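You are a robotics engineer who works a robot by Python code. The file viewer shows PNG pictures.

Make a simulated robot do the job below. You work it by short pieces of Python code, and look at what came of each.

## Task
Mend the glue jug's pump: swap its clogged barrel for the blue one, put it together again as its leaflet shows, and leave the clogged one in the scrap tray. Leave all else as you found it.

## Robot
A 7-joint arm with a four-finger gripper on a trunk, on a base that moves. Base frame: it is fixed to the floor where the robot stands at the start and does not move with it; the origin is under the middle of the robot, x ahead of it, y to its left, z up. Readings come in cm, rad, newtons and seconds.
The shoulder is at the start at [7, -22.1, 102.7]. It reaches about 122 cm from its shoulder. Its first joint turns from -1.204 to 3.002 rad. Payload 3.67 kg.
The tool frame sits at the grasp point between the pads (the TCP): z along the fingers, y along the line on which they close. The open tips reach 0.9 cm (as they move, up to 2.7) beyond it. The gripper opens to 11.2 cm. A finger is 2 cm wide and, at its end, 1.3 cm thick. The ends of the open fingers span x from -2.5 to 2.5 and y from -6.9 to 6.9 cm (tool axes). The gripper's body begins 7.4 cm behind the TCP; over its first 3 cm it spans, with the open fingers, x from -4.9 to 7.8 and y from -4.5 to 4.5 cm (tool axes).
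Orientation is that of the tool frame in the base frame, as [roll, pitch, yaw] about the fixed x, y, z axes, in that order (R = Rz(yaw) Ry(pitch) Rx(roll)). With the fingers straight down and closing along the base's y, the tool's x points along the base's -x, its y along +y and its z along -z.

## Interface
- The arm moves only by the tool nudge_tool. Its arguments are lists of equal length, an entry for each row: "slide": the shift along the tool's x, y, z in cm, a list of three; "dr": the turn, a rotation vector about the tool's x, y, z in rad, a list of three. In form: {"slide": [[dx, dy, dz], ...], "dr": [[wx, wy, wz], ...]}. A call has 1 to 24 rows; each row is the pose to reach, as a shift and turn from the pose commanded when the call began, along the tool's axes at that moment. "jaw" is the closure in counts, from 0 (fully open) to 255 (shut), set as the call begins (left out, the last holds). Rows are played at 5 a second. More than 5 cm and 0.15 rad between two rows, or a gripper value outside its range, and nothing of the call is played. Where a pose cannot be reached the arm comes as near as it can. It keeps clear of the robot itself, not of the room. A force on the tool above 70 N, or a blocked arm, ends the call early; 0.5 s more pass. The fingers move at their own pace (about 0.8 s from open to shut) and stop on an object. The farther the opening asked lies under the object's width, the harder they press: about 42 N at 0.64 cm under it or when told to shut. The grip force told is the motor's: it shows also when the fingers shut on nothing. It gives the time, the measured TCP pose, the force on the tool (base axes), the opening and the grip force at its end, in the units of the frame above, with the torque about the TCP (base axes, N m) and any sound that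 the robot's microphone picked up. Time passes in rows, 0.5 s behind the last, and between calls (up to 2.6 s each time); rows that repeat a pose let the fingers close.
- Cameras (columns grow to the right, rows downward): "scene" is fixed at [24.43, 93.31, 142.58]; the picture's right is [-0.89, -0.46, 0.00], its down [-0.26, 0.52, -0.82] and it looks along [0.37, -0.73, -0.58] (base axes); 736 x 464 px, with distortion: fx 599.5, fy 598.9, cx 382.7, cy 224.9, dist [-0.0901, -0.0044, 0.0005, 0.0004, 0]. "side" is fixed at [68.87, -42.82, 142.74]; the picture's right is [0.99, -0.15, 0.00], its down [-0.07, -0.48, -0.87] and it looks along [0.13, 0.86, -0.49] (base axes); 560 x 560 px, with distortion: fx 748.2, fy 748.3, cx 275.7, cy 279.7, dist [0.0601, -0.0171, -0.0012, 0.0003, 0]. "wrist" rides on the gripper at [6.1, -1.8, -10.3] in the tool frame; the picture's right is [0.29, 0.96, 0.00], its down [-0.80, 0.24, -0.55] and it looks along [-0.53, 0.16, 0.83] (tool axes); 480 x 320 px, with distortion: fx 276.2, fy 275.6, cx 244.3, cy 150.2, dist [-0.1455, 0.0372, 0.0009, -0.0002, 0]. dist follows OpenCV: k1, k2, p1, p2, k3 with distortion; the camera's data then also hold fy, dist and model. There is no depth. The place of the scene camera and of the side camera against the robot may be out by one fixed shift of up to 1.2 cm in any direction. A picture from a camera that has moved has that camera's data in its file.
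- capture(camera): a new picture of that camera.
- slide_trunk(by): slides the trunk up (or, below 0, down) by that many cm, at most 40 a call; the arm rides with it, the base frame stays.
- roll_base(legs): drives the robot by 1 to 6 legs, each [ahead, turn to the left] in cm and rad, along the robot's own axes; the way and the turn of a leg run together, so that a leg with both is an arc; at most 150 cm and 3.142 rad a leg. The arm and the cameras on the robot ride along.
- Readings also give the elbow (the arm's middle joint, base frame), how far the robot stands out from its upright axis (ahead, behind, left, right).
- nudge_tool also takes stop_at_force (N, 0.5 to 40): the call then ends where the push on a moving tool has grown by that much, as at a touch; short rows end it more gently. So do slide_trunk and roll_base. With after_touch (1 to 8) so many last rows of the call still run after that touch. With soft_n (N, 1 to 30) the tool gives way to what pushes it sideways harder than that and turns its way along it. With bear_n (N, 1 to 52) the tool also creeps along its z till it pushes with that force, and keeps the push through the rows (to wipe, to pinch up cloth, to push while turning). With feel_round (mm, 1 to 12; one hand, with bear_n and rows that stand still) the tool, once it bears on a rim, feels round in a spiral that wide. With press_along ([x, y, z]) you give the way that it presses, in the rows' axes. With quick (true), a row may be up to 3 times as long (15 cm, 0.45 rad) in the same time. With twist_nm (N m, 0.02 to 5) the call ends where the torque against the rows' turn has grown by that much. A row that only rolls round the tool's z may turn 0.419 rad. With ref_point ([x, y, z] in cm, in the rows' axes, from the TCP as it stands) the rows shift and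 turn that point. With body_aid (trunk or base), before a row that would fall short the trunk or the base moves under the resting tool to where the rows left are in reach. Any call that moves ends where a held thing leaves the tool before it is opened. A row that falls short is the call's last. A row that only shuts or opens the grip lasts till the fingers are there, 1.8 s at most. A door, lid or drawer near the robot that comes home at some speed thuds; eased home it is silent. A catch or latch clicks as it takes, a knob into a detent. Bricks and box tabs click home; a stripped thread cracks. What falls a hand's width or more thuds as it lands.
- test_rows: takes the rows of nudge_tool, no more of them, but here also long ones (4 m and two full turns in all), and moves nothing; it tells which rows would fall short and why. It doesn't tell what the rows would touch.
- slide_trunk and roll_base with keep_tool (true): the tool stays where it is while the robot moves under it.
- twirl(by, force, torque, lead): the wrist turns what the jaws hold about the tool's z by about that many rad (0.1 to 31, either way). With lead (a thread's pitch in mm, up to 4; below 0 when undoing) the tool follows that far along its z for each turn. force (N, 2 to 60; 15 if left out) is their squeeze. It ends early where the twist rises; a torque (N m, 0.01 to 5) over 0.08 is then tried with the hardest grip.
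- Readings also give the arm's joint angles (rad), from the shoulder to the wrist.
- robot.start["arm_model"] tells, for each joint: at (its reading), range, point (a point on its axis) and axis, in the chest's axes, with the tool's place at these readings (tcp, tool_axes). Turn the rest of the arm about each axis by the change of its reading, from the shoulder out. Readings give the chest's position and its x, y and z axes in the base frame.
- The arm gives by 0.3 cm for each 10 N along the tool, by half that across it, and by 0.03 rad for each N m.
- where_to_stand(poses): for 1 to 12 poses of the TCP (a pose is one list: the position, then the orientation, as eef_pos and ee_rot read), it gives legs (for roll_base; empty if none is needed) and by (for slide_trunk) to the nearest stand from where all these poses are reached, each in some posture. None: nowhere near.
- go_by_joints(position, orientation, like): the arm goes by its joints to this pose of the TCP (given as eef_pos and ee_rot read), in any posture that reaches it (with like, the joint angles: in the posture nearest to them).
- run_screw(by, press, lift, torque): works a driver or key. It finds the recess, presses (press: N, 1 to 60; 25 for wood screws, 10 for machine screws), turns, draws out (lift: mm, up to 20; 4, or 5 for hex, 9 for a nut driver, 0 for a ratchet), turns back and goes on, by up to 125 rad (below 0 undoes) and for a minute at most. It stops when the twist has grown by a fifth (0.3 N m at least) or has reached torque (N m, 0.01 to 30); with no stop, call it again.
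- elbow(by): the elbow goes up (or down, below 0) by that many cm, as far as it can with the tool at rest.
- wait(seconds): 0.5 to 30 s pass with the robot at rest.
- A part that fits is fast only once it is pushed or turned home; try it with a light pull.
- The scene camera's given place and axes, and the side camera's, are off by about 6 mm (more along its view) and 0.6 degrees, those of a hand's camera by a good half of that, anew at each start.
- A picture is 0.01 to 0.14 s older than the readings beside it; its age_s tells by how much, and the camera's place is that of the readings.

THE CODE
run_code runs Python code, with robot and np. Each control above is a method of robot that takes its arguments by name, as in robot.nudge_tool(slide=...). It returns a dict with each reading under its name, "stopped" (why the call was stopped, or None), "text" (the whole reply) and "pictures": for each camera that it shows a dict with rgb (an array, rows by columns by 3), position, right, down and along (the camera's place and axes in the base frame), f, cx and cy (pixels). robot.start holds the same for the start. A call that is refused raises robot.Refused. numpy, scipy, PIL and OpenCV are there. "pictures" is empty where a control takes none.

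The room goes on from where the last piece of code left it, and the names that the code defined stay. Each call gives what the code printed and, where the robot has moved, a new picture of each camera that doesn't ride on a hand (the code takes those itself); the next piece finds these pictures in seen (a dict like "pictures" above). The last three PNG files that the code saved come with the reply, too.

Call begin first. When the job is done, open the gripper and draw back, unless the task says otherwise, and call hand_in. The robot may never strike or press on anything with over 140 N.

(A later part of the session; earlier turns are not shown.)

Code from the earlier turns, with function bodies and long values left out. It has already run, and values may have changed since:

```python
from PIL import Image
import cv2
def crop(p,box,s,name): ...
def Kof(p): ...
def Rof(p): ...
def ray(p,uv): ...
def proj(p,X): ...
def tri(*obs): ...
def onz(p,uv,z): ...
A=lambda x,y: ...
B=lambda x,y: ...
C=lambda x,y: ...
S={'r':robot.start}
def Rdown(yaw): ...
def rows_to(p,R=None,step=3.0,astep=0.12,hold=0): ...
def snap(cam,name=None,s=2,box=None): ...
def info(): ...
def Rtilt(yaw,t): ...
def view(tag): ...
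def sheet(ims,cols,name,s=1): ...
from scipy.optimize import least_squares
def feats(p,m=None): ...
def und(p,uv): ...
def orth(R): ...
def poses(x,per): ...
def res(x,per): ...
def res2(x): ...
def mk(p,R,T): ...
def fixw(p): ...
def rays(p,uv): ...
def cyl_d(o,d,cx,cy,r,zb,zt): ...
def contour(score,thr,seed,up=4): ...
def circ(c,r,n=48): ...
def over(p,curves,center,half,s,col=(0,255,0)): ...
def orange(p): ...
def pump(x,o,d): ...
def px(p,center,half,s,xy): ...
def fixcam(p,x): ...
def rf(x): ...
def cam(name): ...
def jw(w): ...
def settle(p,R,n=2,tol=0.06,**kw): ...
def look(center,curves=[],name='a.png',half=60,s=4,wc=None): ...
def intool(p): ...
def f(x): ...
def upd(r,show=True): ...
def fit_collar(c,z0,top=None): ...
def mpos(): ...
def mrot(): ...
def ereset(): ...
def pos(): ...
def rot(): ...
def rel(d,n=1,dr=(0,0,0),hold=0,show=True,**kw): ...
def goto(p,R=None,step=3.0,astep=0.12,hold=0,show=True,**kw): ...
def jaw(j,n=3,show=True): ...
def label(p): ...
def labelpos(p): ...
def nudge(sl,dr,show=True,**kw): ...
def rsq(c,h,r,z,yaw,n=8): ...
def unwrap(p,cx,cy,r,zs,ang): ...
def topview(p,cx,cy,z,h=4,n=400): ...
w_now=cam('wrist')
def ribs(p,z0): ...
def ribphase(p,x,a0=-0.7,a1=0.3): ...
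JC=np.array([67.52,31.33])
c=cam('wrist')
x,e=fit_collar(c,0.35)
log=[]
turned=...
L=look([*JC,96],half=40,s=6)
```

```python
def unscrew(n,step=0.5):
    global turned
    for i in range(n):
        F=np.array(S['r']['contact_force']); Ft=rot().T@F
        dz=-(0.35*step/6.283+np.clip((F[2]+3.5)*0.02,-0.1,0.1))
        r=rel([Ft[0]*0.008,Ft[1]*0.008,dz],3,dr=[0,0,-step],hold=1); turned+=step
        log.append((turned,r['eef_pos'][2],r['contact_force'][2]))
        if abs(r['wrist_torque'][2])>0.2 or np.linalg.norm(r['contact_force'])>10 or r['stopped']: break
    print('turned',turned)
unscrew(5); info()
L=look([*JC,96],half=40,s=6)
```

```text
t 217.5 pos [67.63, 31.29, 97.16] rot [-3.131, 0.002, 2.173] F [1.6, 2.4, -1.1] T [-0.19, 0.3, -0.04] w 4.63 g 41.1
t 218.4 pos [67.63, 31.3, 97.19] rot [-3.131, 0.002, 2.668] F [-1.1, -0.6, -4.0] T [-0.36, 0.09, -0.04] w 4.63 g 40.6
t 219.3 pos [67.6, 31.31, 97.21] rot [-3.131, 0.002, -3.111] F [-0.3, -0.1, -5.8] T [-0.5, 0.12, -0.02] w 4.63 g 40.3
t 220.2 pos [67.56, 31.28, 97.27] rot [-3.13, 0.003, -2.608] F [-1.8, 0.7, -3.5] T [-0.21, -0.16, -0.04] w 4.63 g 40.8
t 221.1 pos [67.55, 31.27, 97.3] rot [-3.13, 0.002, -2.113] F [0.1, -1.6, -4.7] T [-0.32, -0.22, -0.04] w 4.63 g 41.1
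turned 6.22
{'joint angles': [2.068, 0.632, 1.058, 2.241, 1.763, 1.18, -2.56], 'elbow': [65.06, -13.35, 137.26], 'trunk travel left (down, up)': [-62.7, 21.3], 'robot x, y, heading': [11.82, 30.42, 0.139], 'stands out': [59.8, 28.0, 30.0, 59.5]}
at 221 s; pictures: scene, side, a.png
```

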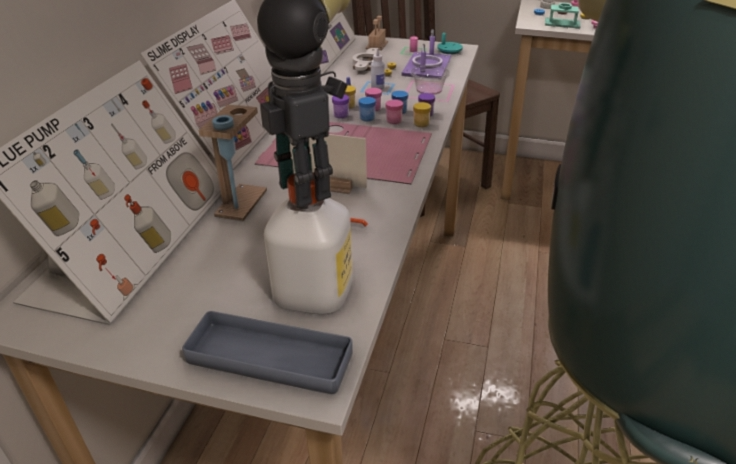

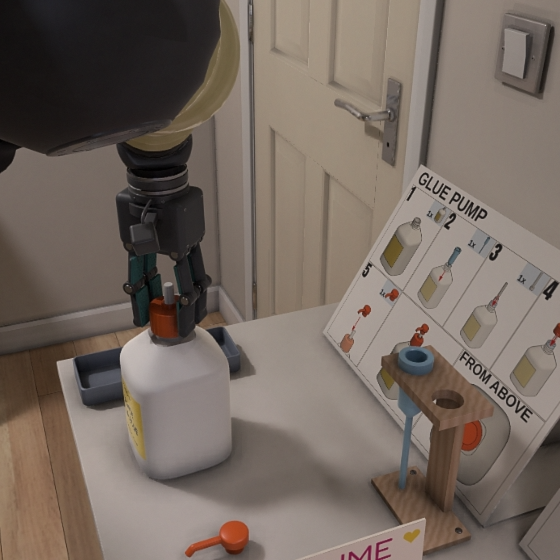

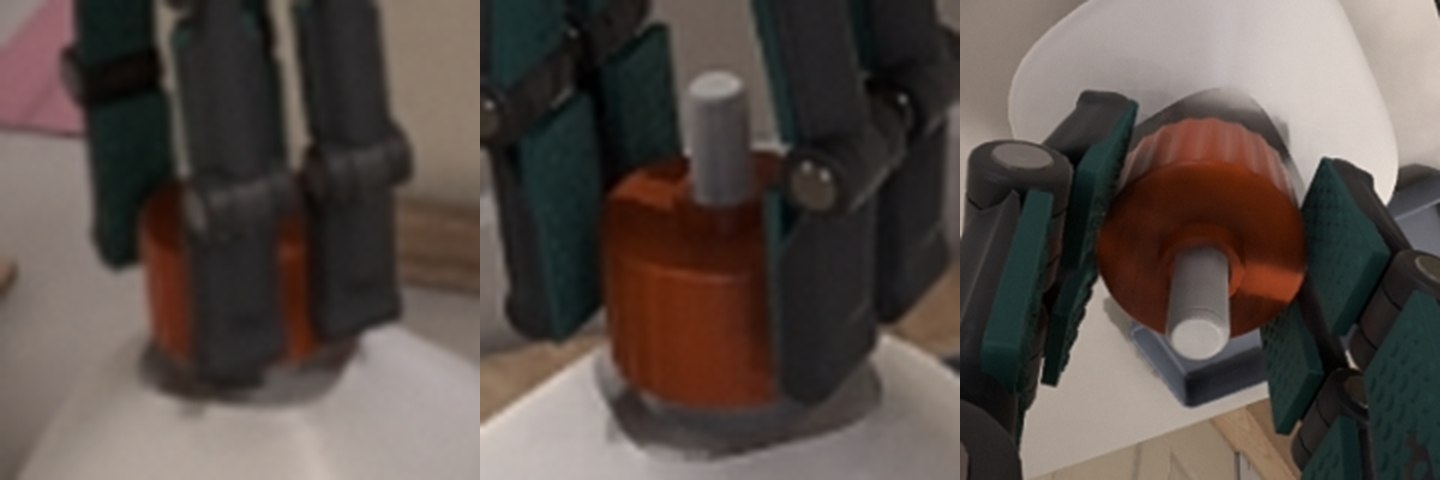

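```python
def spin(a,**kw):
    n=int(np.ceil(abs(a)/0.35)); return rel([0,0,0],n,dr=[0,0,a],hold=1,**kw)
rel([0,0,0.1],1,hold=1,show=False)
jaw(jw(6.5),3); ereset()
spin(2.75,show=False); spin(2.75); ereset()
upd(robot.elbow(by=15),False)
goto([*JC,97.35],Rdown(-4.47),hold=1); info()
c=cam('wrist'); x,e=fit_collar(c,0.35); print(x,e)
rel([x[0],x[1],0],hold=1)
jaw(jw(3.9),6)
unscrew(6)
L=look([*JC,96],half=40,s=6)
```

```text
t 222.5 pos [67.67, 31.29, 97.37] rot [-3.141, -0.001, -2.114] F [-0.6, -0.2, -1.0] T [-0.01, -0.01, 0.01] w 6.49 g 0.0
   >> ['mean force: [0.06, -0.42, -0.86]']
t 226.8 pos [67.65, 31.28, 97.32] rot [-3.137, 0.004, -1.326] F [-1.2, -0.2, -0.2] T [-0.08, -0.04, 0.01] w 6.49 g 0.1
   >> ['out of reach, approached as far as the arm can: row 1']
t 228.6 pos [67.49, 31.27, 97.35] rot [3.139, -0.003, -1.331] F [1.0, -0.4, 0.4] T [-0.03, -0.03, -0.01] w 6.49 g 0.1
{'joint angles': [2.615, 0.014, 0.379, 2.238, 2.67, 0.461, 2.225], 'elbow': [51.15, 13.99, 161.2], 'trunk travel left (down, up)': [-62.7, 21.3], 'robot x, y, heading': [11.82, 30.42, 0.139], 'stands out': [61.8, 28.0, 30.0, 30.0]}
[ 0.042 -0.13   0.426] 0.03968135365839154
t 229.4 pos [67.54, 31.43, 97.32] rot [3.139, -0.003, -1.331] F [0.1, -0.7, 0.1] T [-0.02, -0.01, 0.0] w 6.49 g 0.1
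t 230.9 pos [67.58, 31.4, 97.33] rot [3.139, -0.003, -1.331] F [0.5, 0.1, 0.9] T [0.01, 0.02, -0.02] w 4.57 g 40.9
   >> ['mean force: [0.11, 0.18, 0.46]']
t 231.9 pos [67.55, 31.39, 97.35] rot [3.141, -0.004, -0.826] F [-0.6, -0.6, -3.0] T [0.02, 0.0, -0.05] w 4.57 g 41.0
t 232.8 pos [67.58, 31.35, 97.37] rot [3.14, -0.005, -0.334] F [0.9, -1.5, -3.0] T [0.1, -0.19, -0.04] w 4.57 g 40.2
t 233.7 pos [67.58, 31.31, 97.39] rot [3.14, -0.003, 0.172] F [0.5, -3.1, -3.9] T [0.2, -0.23, -0.01] w 4.57 g 40.6
t 234.6 pos [67.6, 31.3, 97.42] rot [3.139, -0.002, 0.675] F [1.0, -2.7, -4.2] T [0.1, -0.14, -0.01] w 4.57 g 41.1
t 235.5 pos [67.68, 31.33, 97.47] rot [3.14, 0.001, 1.171] F [-1.3, 0.3, -1.8] T [0.04, 0.0, -0.06] w 4.57 g 40.8
t 236.5 pos [67.69, 31.33, 97.49] rot [3.138, 0.0, 1.672] F [0.3, -3.7, -3.0] T [0.01, 0.02, -0.06] w 4.57 g 40.7
turned 9.219999999999999
at 237 s; pictures: scene, side, a.png
```

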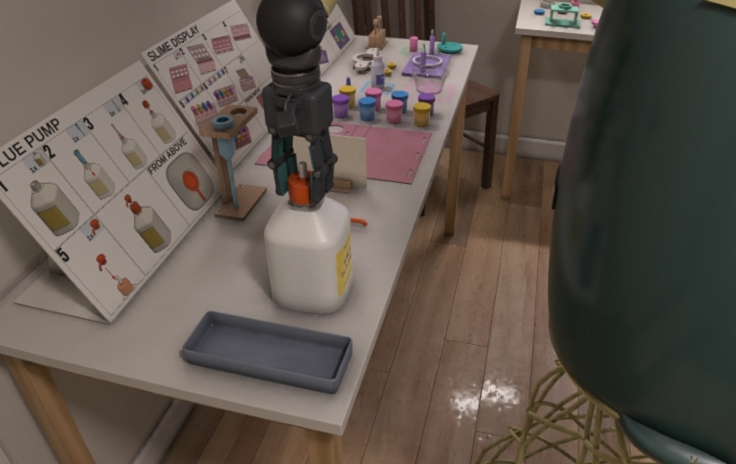

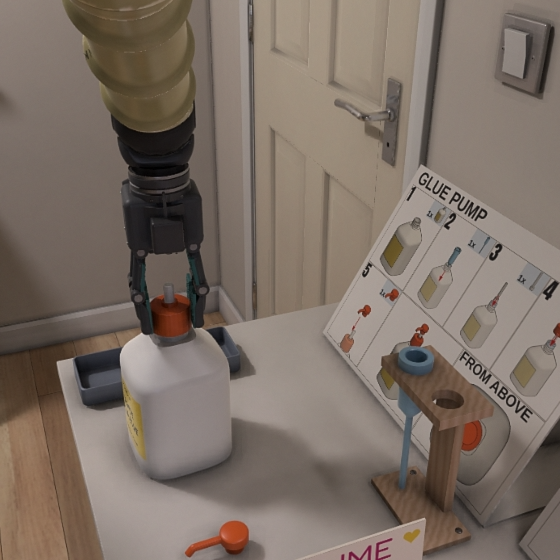

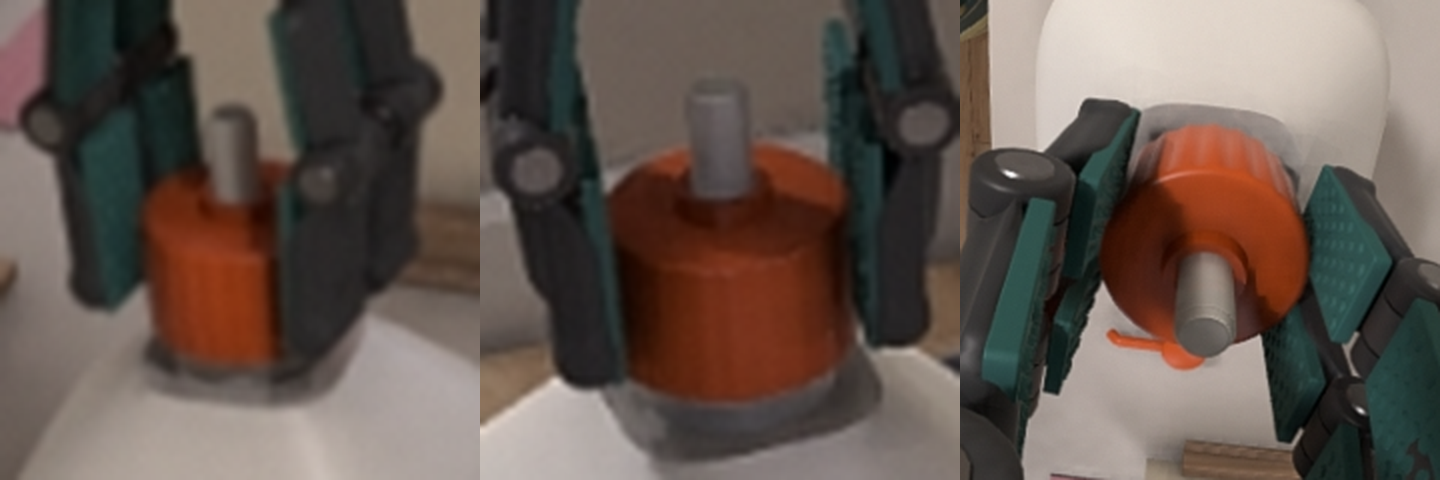

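```python
unscrew(5); info()
L=look([*JC,96],half=40,s=6)
```

```text
t 237.5 pos [67.71, 31.34, 97.52] rot [3.141, 0.0, 2.168] F [0.5, -4.7, -2.4] T [0.04, -0.03, -0.02] w 4.57 g 40.8
t 238.5 pos [67.62, 31.28, 97.51] rot [3.14, 0.0, 2.673] F [0.3, -2.3, -6.0] T [-0.06, -0.01, -0.05] w 4.57 g 40.7
t 239.5 pos [67.63, 31.29, 97.54] rot [3.14, 0.0, -3.109] F [2.2, 5.6, -3.8] T [0.25, -0.06, -0.03] w 4.57 g 40.4
t 240.4 pos [67.63, 31.3, 97.56] rot [3.14, -0.001, -2.612] F [-1.2, 2.5, -5.9] T [0.19, 0.08, -0.04] w 4.57 g 40.6
t 241.3 pos [67.71, 31.39, 97.6] rot [3.139, -0.001, -2.111] F [-2.4, 1.0, -2.6] T [0.25, 0.15, -0.05] w 4.57 g 40.8
turned 11.719999999999999
{'joint angles': [2.077, 0.634, 1.052, 2.234, 1.785, 1.175, -2.58], 'elbow': [65.0, -13.0, 137.42], 'trunk travel left (down, up)': [-62.7, 21.3], 'robot x, y, heading': [11.82, 30.42, 0.139], 'stands out': [60.0, 28.0, 30.0, 59.6]}
at 241 s; pictures: scene, side, a.png
```

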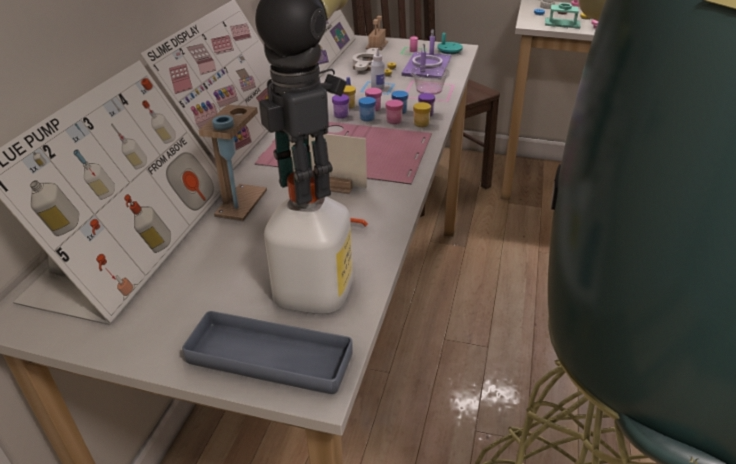

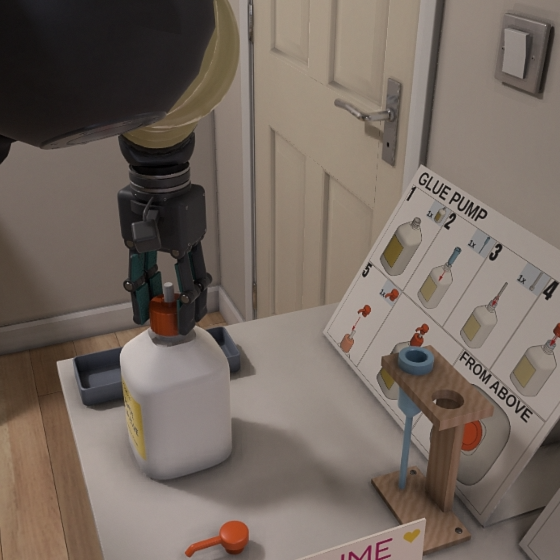

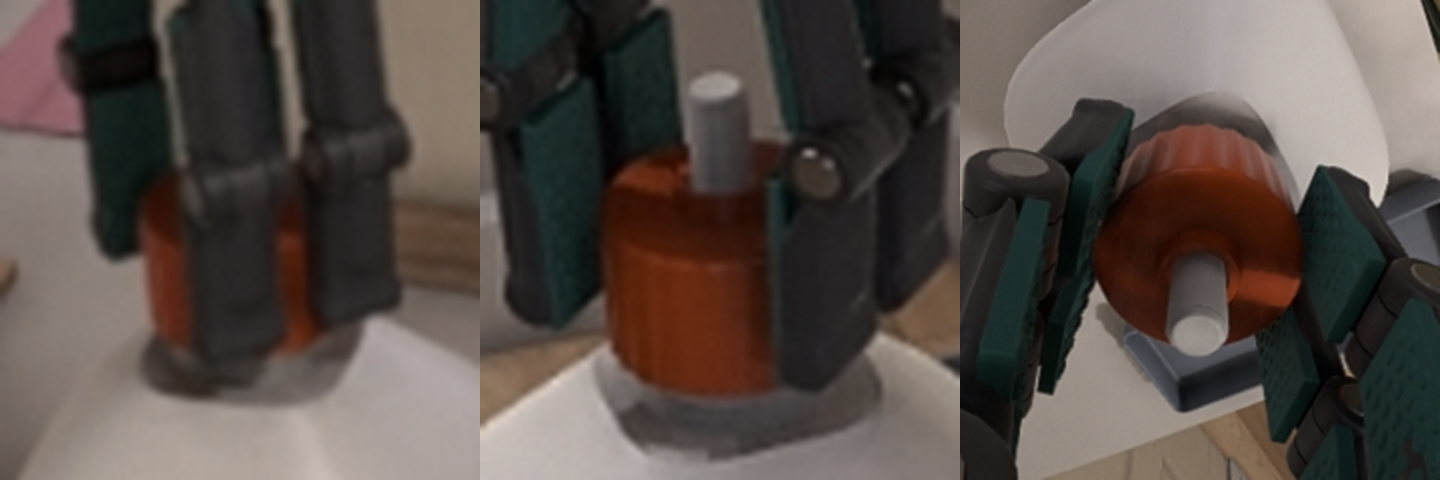

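```python
def regrip(z,z0=0.4,yaw=-4.47,back=5.5):
    rel([0,0,np.clip(-S['r']['contact_force'][2]*0.03,-0.3,0.3)],1,hold=1,show=False)
    jaw(jw(6.5),3,False); ereset()
    spin(back/2,show=False); spin(back/2,show=False); ereset()
    goto([*JC,z],Rdown(yaw),hold=1,show=False)
    c=cam('wrist'); x,e=fit_collar(c,z0); print('collar',x,e,pos()+rot()@x)
    if e<0.1 and abs(x[0])<0.4 and abs(x[1])<0.4: rel([x[0],x[1],0],hold=1,show=False)
    jaw(jw(3.9),6)
JC=np.array([67.6,31.33])
regrip(97.6)
free=0
for i in range(10):
    unscrew(1)
    free=free+1 if S['r']['contact_force'][2]>-1.2 else 0
    if free>=3: break
L=look([*JC,96],half=40,s=6)
```

```text
collar [ 0.017 -0.131  0.388] 0.04823038942600033 [67.672 31.315 97.222]
t 250.3 pos [67.64, 31.24, 97.61] rot [3.139, -0.001, -1.329] F [-1.4, 0.2, -0.5] T [-0.02, 0.04, -0.05] w 4.64 g 40.9
   >> ['mean force: [-1.07, 0.28, 0.61]']
t 251.3 pos [67.64, 31.24, 97.63] rot [3.138, -0.001, -0.828] F [-0.9, 0.1, 0.6] T [0.02, 0.03, -0.04] w 4.64 g 40.5
turned 12.219999999999999
t 252.3 pos [67.56, 31.22, 97.83] rot [3.137, -0.001, -0.322] F [-1.0, 1.1, -3.9] T [0.0, 0.05, -0.06] w 4.64 g 41.1
turned 12.719999999999999
t 253.2 pos [67.56, 31.22, 97.85] rot [3.136, 0.0, 0.172] F [-2.2, 1.8, -2.5] T [0.03, 0.02, -0.04] w 4.64 g 40.8
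turned 13.219999999999999
t 254.2 pos [67.55, 31.15, 97.86] rot [3.138, 0.0, 0.67] F [-2.0, -3.8, -2.1] T [-0.03, -0.07, -0.04] w 4.64 g 40.5
turned 13.719999999999999
t 255.2 pos [67.56, 31.15, 97.88] rot [3.137, 0.0, 1.175] F [-0.7, -2.6, -4.0] T [0.12, -0.18, -0.04] w 4.64 g 40.7
turned 14.219999999999999
t 256.1 pos [67.56, 31.14, 97.9] rot [3.137, -0.001, 1.673] F [0.2, -2.4, -4.9] T [0.15, -0.26, -0.05] w 4.64 g 41.0
turned 14.719999999999999
t 257.0 pos [67.51, 31.19, 97.82] rot [3.136, -0.001, 2.173] F [-0.6, -2.2, -3.2] T [0.14, -0.25, -0.05] w 4.64 g 40.6
turned 15.219999999999999
t 258.0 pos [67.51, 31.19, 97.84] rot [3.135, 0.0, 2.674] F [-1.0, -3.8, -1.9] T [0.43, -0.14, -0.03] w 4.64 g 40.7
turned 15.719999999999999
t 258.9 pos [67.53, 31.2, 97.87] rot [3.136, -0.001, -3.105] F [-0.5, -3.4, -5.6] T [0.3, -0.08, -0.05] w 4.64 g 41.3
turned 16.22
t 259.8 pos [67.58, 31.32, 97.83] rot [3.134, 0.001, -2.611] F [2.5, -1.5, -2.0] T [0.2, 0.19, 0.0] w 4.64 g 40.5
turned 16.72
at 260 s; pictures: scene, side, a.png
```

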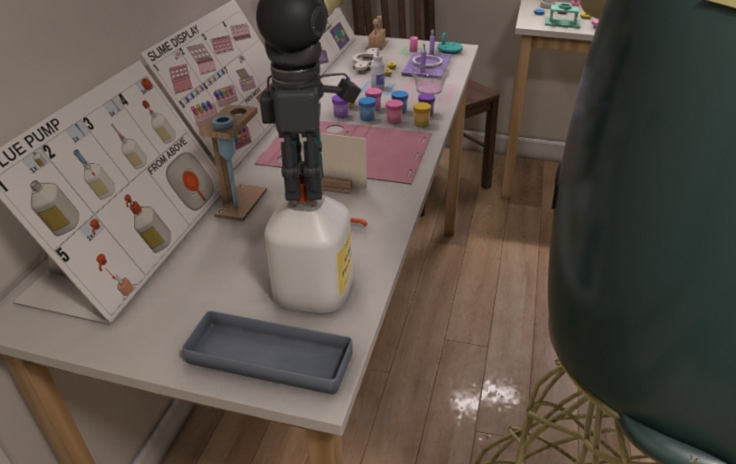

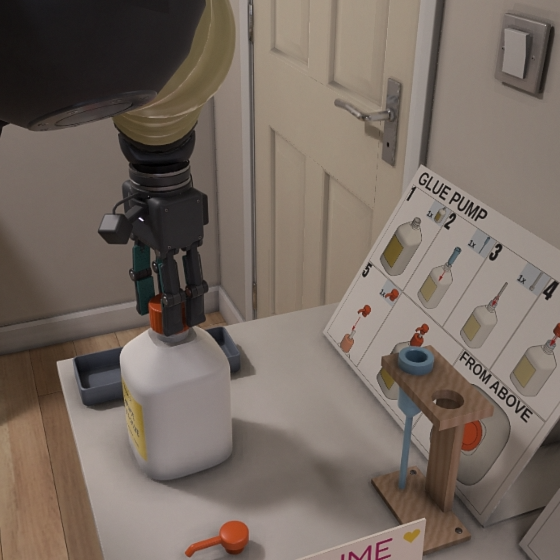

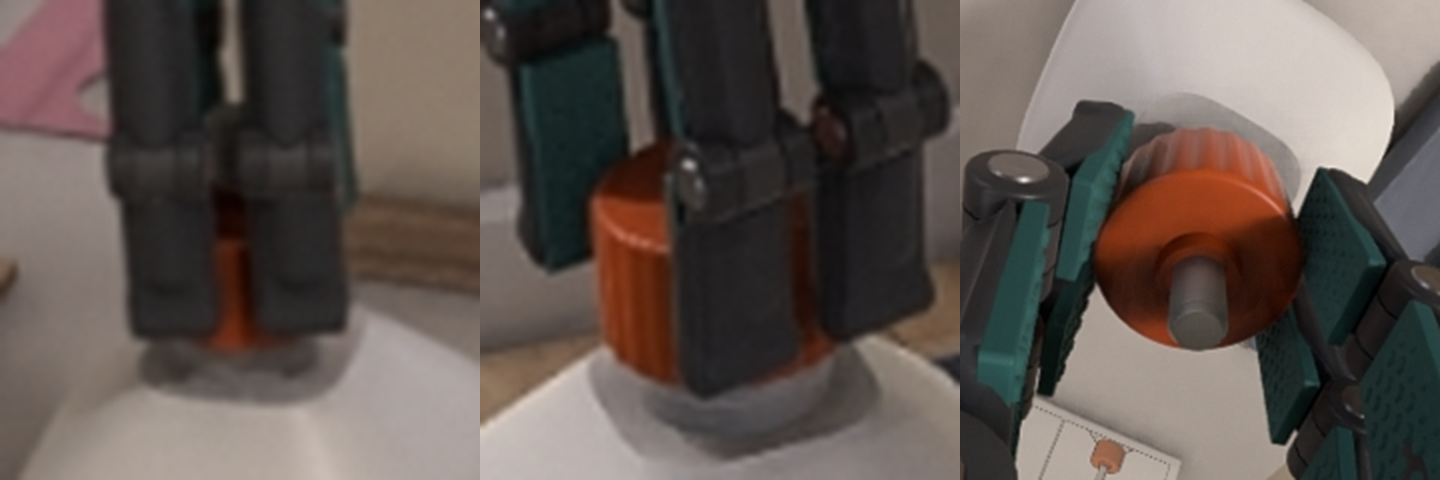

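```python
regrip(97.85,back=5.0)
free=0
for i in range(10):
    unscrew(1)
    free=free+1 if S['r']['contact_force'][2]>-1.2 else 0
    if free>=3: break
L=look([*JC,96],half=40,s=6)
```

```text
collar [ 0.079 -0.047  0.522] 0.05514090280006512 [67.701 31.275 97.368]
t 268.8 pos [67.58, 31.29, 97.95] rot [-3.138, 0.002, -1.324] F [-1.4, -0.2, 4.4] T [0.0, 0.0, -0.01] w 4.69 g 41.5
   >> ['mean force: [-0.56, -0.05, 2.16]']
t 269.8 pos [67.56, 31.27, 97.98] rot [-3.138, 0.002, -0.827] F [0.4, -1.2, -3.6] T [0.0, -0.04, -0.06] w 4.69 g 40.7
turned 17.22
t 270.8 pos [67.56, 31.24, 98.0] rot [-3.139, 0.003, -0.326] F [-4.4, -1.0, 0.4] T [0.03, 0.03, -0.02] w 4.69 g 41.0
turned 17.72
t 271.9 pos [67.67, 31.27, 98.08] rot [-3.139, 0.003, 0.169] F [0.4, -2.5, -4.6] T [-0.01, -0.01, -0.02] w 4.69 g 40.8
turned 18.22
t 272.9 pos [67.68, 31.25, 98.1] rot [-3.139, 0.0, 0.675] F [1.0, -2.7, -3.1] T [-0.09, 0.17, -0.01] w 4.69 g 41.2
turned 18.72
t 273.8 pos [67.6, 31.25, 98.27] rot [3.141, 0.001, 1.171] F [0.0, -3.1, -0.9] T [-0.1, 0.0, -0.05] w 4.69 g 40.9
turned 19.22
t 274.9 pos [67.6, 31.28, 98.32] rot [3.14, -0.002, 1.673] F [0.3, -1.2, -0.6] T [-0.02, -0.04, 0.01] w 4.69 g 40.5
turned 19.72
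t 276.2 pos [67.71, 31.04, 98.33] rot [3.137, -0.001, 2.175] F [-0.2, 0.4, -0.2] T [-0.01, -0.01, -0.02] w 4.69 g 41.0
turned 20.22
at 276 s; pictures: scene, side, a.png
```

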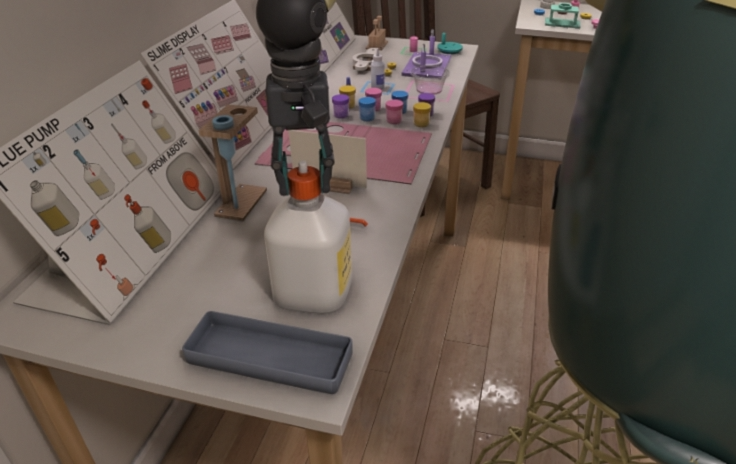

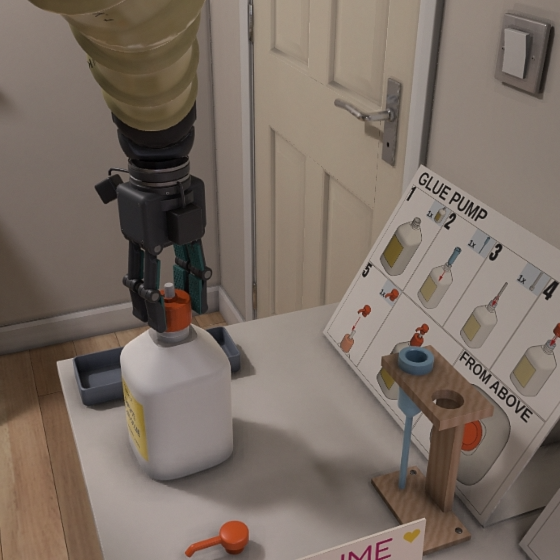

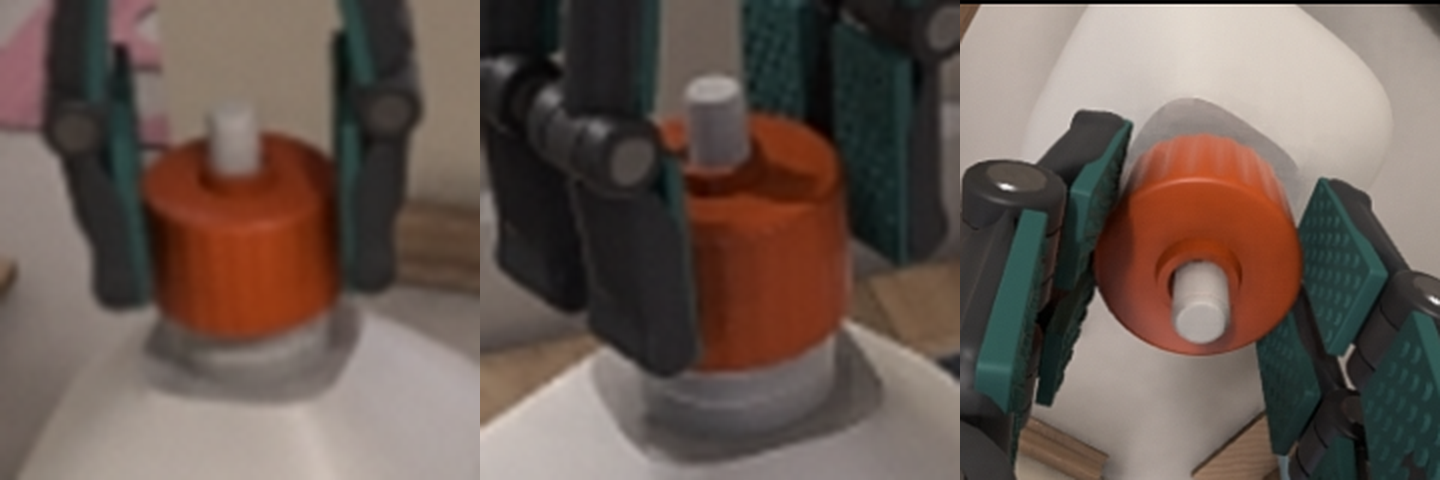

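```python
free_pose=(pos(),rot())
rel([0,0,-1.5],6,stop_at_force=4)
rel([0,0,-2.0],6,stop_at_force=4)
a=cam('side')
rel([0,0,-3.5],6,stop_at_force=4)
L=look([*JC,98],half=60,s=4); info()
```

```text
t 277.8 pos [67.64, 31.13, 99.85] rot [3.139, -0.002, 2.175] F [-0.5, -0.1, -0.4] T [0.03, 0.01, -0.01] w 4.69 g 40.9
t 279.4 pos [67.64, 31.25, 101.9] rot [3.141, -0.004, 2.175] F [0.9, 0.9, 0.1] T [0.0, -0.03, -0.01] w 4.69 g 41.3
t 281.2 pos [67.61, 31.25, 105.3] rot [3.139, -0.002, 2.175] F [0.3, 0.7, -0.8] T [0.0, -0.02, 0.01] w 4.69 g 40.5
{'joint angles': [2.29, 0.607, 0.986, 2.218, 1.988, 1.148, -0.689], 'elbow': [60.47, -12.85, 145.66], 'trunk travel left (down, up)': [-62.7, 21.3], 'robot x, y, heading': [11.82, 30.42, 0.139], 'stands out': [60.3, 28.0, 30.0, 58.7]}
at 281 s; pictures: scene, side, a.png
```

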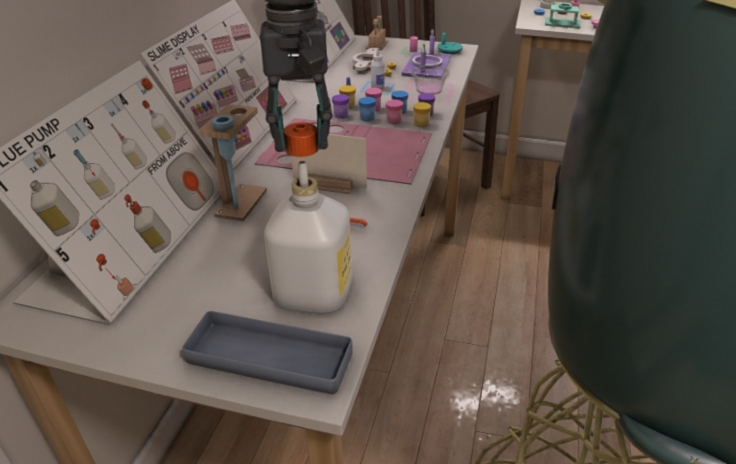

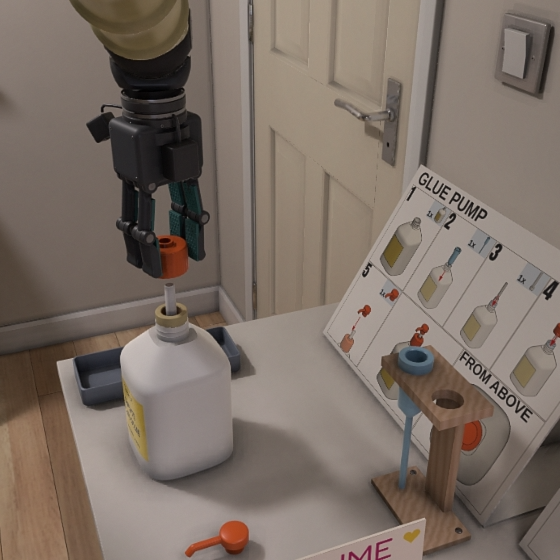

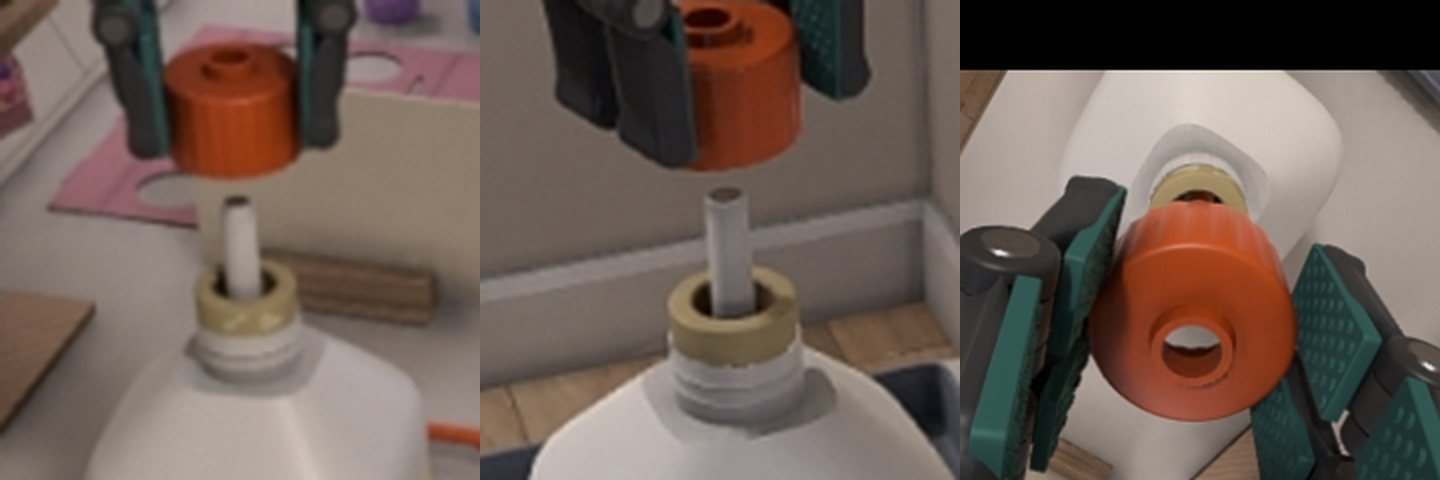

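```python
CS=np.array([82.5,38.0]); YC=2.175-np.pi
goto([*CS,105.5],Rdown(YC),show=False)
goto([*CS,86],Rdown(YC),step=2.5,show=False)
goto([*CS,81],Rdown(YC),step=1.5,hold=1,stop_at_force=5)
r=rel([0,0,2.0],16,stop_at_force=2.5)
collar_set=(pos(),rot())
L=look([*CS,79],half=60,s=4); info()
```

```text
t 287.6 pos [82.47, 37.99, 81.13] rot [3.141, 0.005, 2.175] F [-0.1, -0.1, -0.5] T [0.01, 0.0, -0.02] w 4.69 g 40.5
t 290.9 pos [82.54, 37.86, 79.7] rot [3.141, 0.005, 2.175] F [0.4, 0.5, 1.7] T [0.02, -0.01, -0.02] w 4.69 g 40.6
   >> ["stopped in row 14: the force on the tool changed by as much as was asked; the commanded pose now lies on the row's line, as far along as the tool got"]
{'joint angles': [1.864, 0.36, 0.852, 1.78, 1.752, 0.932, -0.775], 'elbow': [72.15, 0.05, 129.92], 'trunk travel left (down, up)': [-62.7, 21.3], 'robot x, y, heading': [11.82, 30.42, 0.139], 'stands out': [76.4, 28.0, 30.0, 46.9]}
at 291 s; pictures: scene, side, a.png
```

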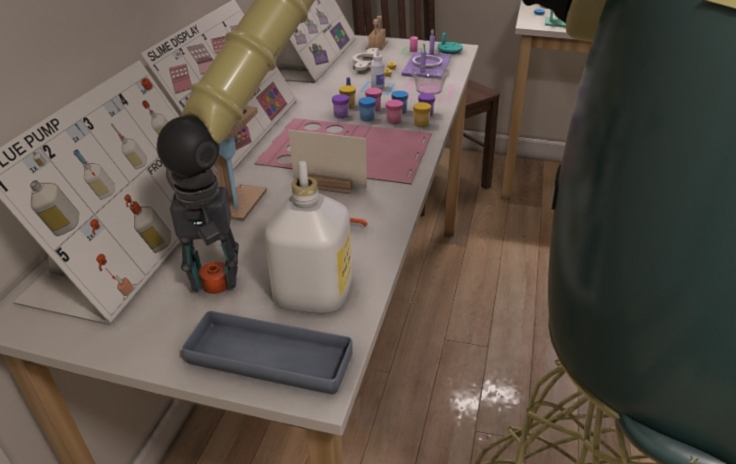

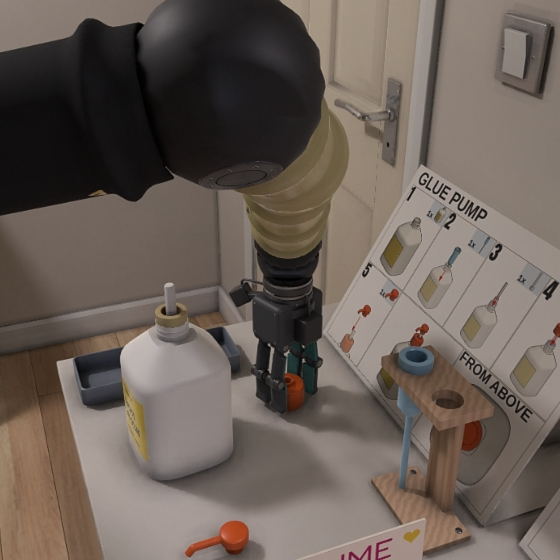

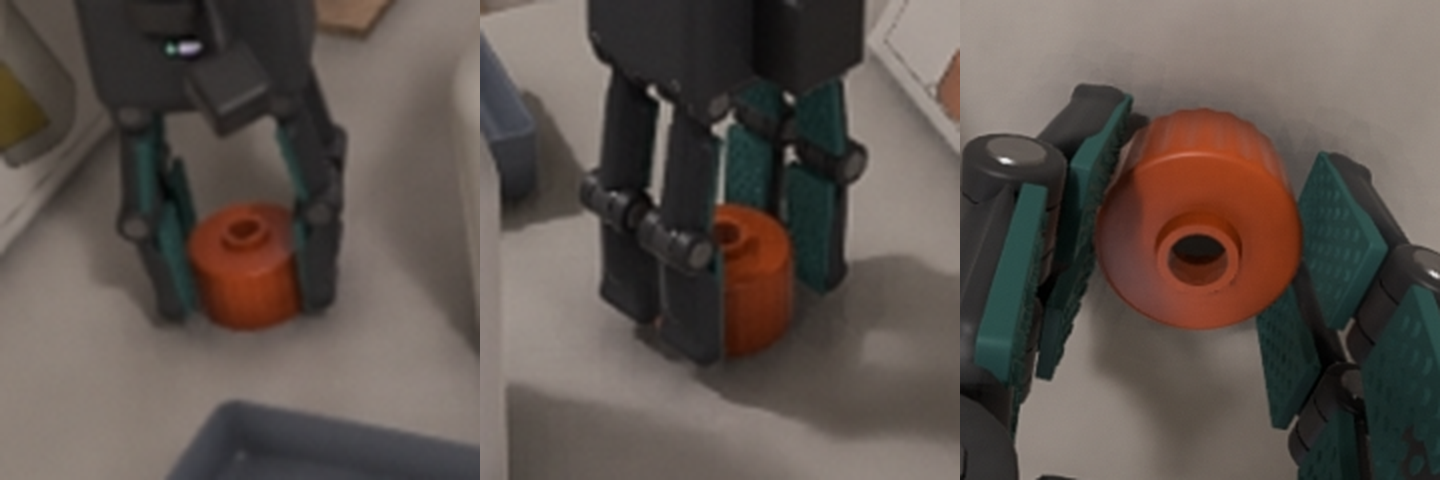

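```python
jaw(jw(5.2),3,False); jaw(jw(6.4),2,False)
rel([0,0,-6],3,show=False); cw=cam('wrist'); x,e=fit_collar(cw,6.55); print(x,e,pos()+rot()@x)
goto([*CS,106],Rdown(YC),show=False)
upd(robot.slide_trunk(by=8),False); ereset()
YB=-1.34
goto([*JC,106],Rdown(YB),show=False)
upd(robot.elbow(by=12),False); ereset()
goto([*JC,104],Rdown(YB),hold=1); info()
L=look([*JC,97],[circ([*JC,96.35],1.83),circ([*JC,95.1],1.83),circ([*JC,99.6],0.55)],half=35,s=7)
```

```text
[-0.028 -0.03   6.491] 0.013300899542558087 [82.493 37.95  79.169]
t 301.0 pos [67.54, 31.37, 104.09] rot [3.138, -0.004, 1.8] F [0.5, -0.1, 0.1] T [0.01, -0.02, 0.01] w 6.44 g 0.1
{'joint angles': [2.471, 0.253, 0.545, 2.241, 2.159, 0.625, -0.463], 'elbow': [57.44, 3.04, 163.68], 'trunk travel left (down, up)': [-70.7, 13.3], 'robot x, y, heading': [11.82, 30.42, 0.139], 'stands out': [60.9, 28.0, 30.0, 41.9]}
Traceback (most recent call last):
  File "code48", line 10, in <module>
    L=look([*JC,97],[circ([*JC,96.35],1.83),circ([*JC,95.1],1.83),circ([*JC,99.6],0.55)],half=35,s=7)
  File "code15", line 15, in look
    sheet(ims,3,name); return a,b,c
    ~~~~~^^^^^^^^^^^^
  File "code8", line 17, in sheet
    for i,im in enumerate(ims): M[i//cols*h:i//cols*h+h,i%cols*w:i%cols*w+w]=im
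                                ~^^^^^^^^^^^^^^^^^^^^^^^^^^^^^^^^^^^^^^^^^^^
ValueError: could not broadcast input array from shape (488,488,3) into shape (490,490,3)
at 301 s; pictures: scene, side
```

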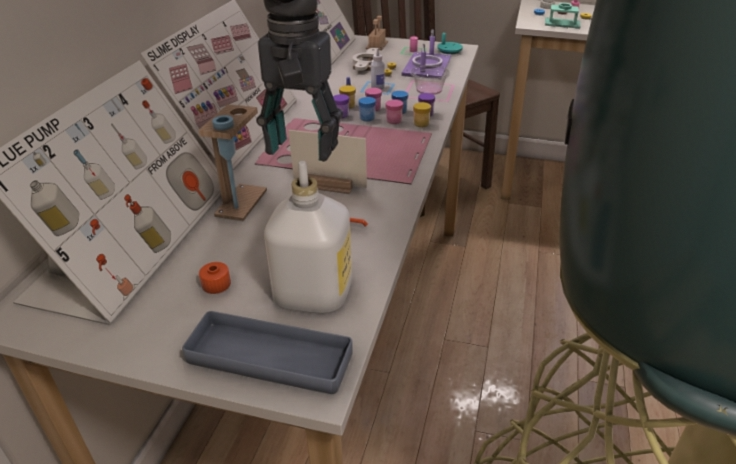

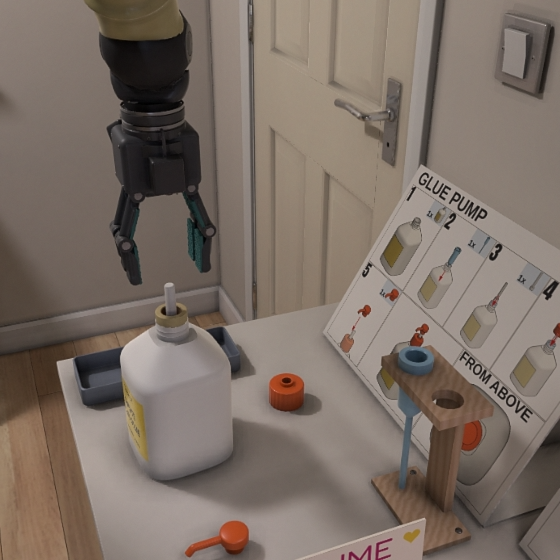

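```python
L=look([*JC,97],[circ([*JC,96.35],1.83),circ([*JC,95.1],1.83),circ([*JC,99.6],0.55)],half=30,s=8)
def tan_score(p):
    f=p['rgb'].astype(float); return (f[...,1]-f[...,2])/(f[...,1]+20)
def blue_score(p):
    f=p['rgb'].astype(float); return (f[...,2]-f[...,0])/(f.sum(2)+30)
def fit_flange(c,z0,kind,wz=1.0,guess=(0,0)):
    c=intool(c); sc_,th=(tan_score(c),0.17) if kind=='old' else (blue_score(c),0.0)
    cc=contour(sc_,th,proj(c,[guess[0]+1.5,guess[1],z0])); o,d=rays(c,cc[::4])
    s=least_squares(lambda x:np.r_[cyl_d(o,d,x[0],x[1],1.84,x[2]+1.15,x[2]+0.05),(x[2]-z0)*wz],[*guess,z0],loss='cauchy',f_scale=0.02)
    return s.x,np.median(abs(s.fun))
x,e=fit_flange(L[2],pos()[2]-96.35,'old'); print(x,e,pos()+rot()@x)
Image.fromarray(over(intool(L[2]),[circ(x,1.84),circ(x+[0,0,1.2],1.84)],x,50,10)).save('b.png')
```

```text
[-0.343  0.195  8.415] 0.031322607878747855 [67.849 31.08  95.63 ]
at 301 s; pictures: a.png, b.png
```

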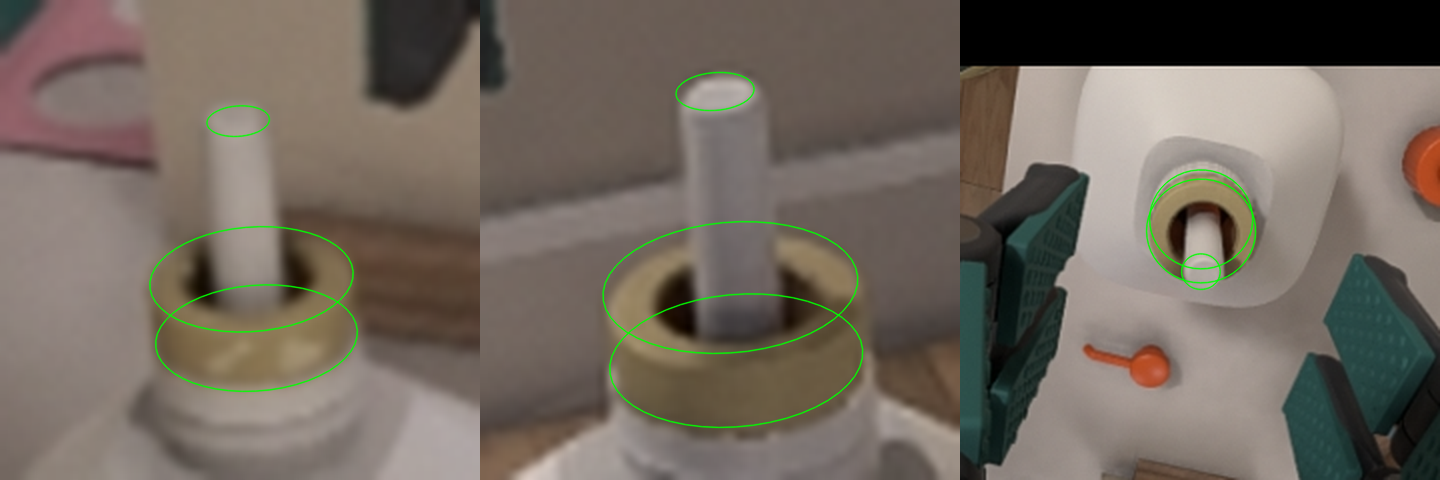

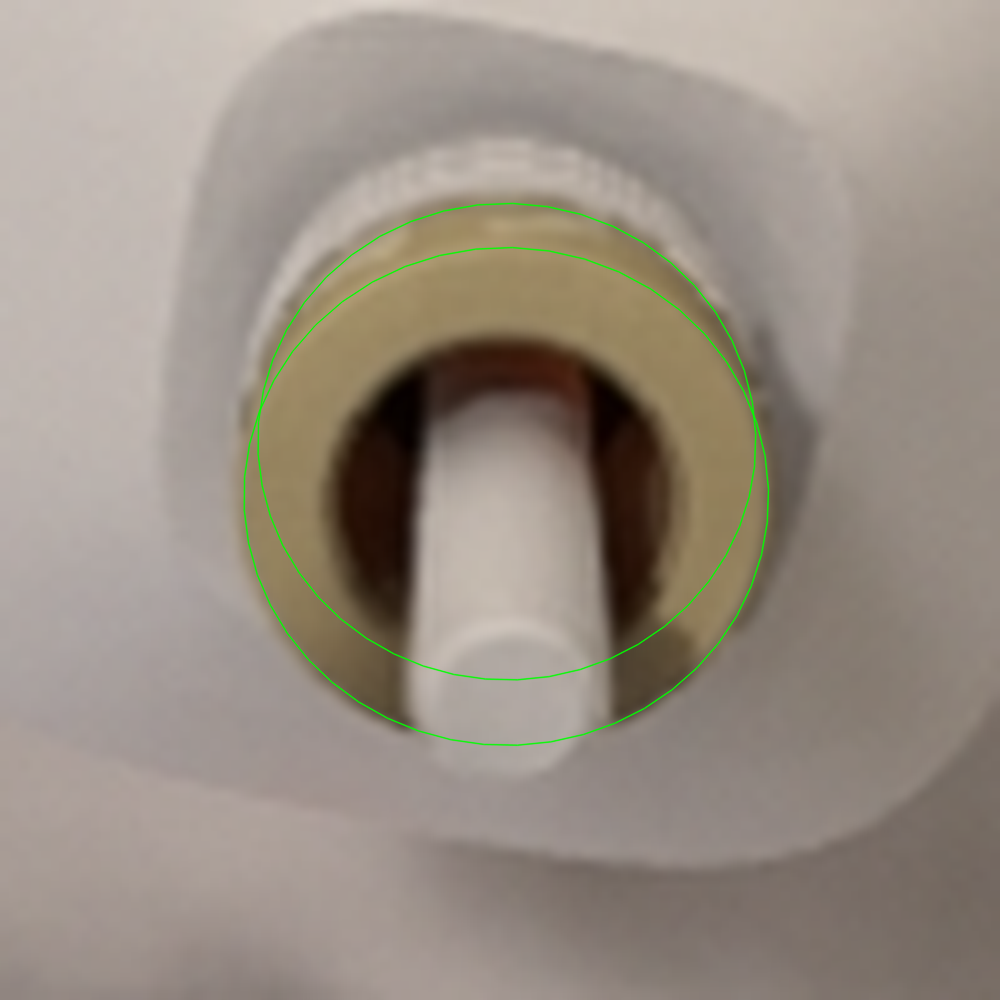

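```python
JC=np.array([67.68,31.3])
goto([*JC,100.5],Rdown(YB),step=1.5,jaw=jw(5.2),show=False)
goto([*JC,97.95],Rdown(YB),step=0.7,hold=1,stop_at_force=4)
L=look([*JC,96],[circ([*JC,96.2],1.83),circ([*JC,95.0],1.83)],half=30,s=8)
def fit_flange(c,z0,kind,wz=4.0,guess=(0,0)):
    c=intool(c); sc_,th=(tan_score(c),0.13) if kind=='old' else (blue_score(c),0.0)
    cc=contour(sc_,th,proj(c,[guess[0]+1.5,guess[1],z0])); o,d=rays(c,cc[::4])
    s=least_squares(lambda x:np.r_[cyl_d(o,d,x[0],x[1],x[2],z0+1.15,z0+0.05),(x[2]-1.84)*wz],[*guess,1.84],loss='cauchy',f_scale=0.02)
    return np.array([s.x[0],s.x[1],z0]),(round(s.x[2],3),round(np.median(abs(s.fun)),3))
x,e=fit_flange(L[2],pos()[2]-96.2,'old'); print(x,e,pos()+rot()@x)
Image.fromarray(over(intool(L[2]),[circ(x,1.84),circ(x+[0,0,1.2],1.84)],x,60,8)).save('b.png')
```

```text
t 303.6 pos [67.72, 31.36, 98.07] rot [3.139, 0.002, 1.807] F [0.1, 0.2, -0.7] T [0.03, 0.03, 0.01] w 5.14 g 0.1
[ 0.041 -0.067  1.78 ] (np.float64(1.807), np.float64(0.021)) [67.617 31.339 96.2  ]
at 304 s; pictures: scene, side, a.png, b.png
```

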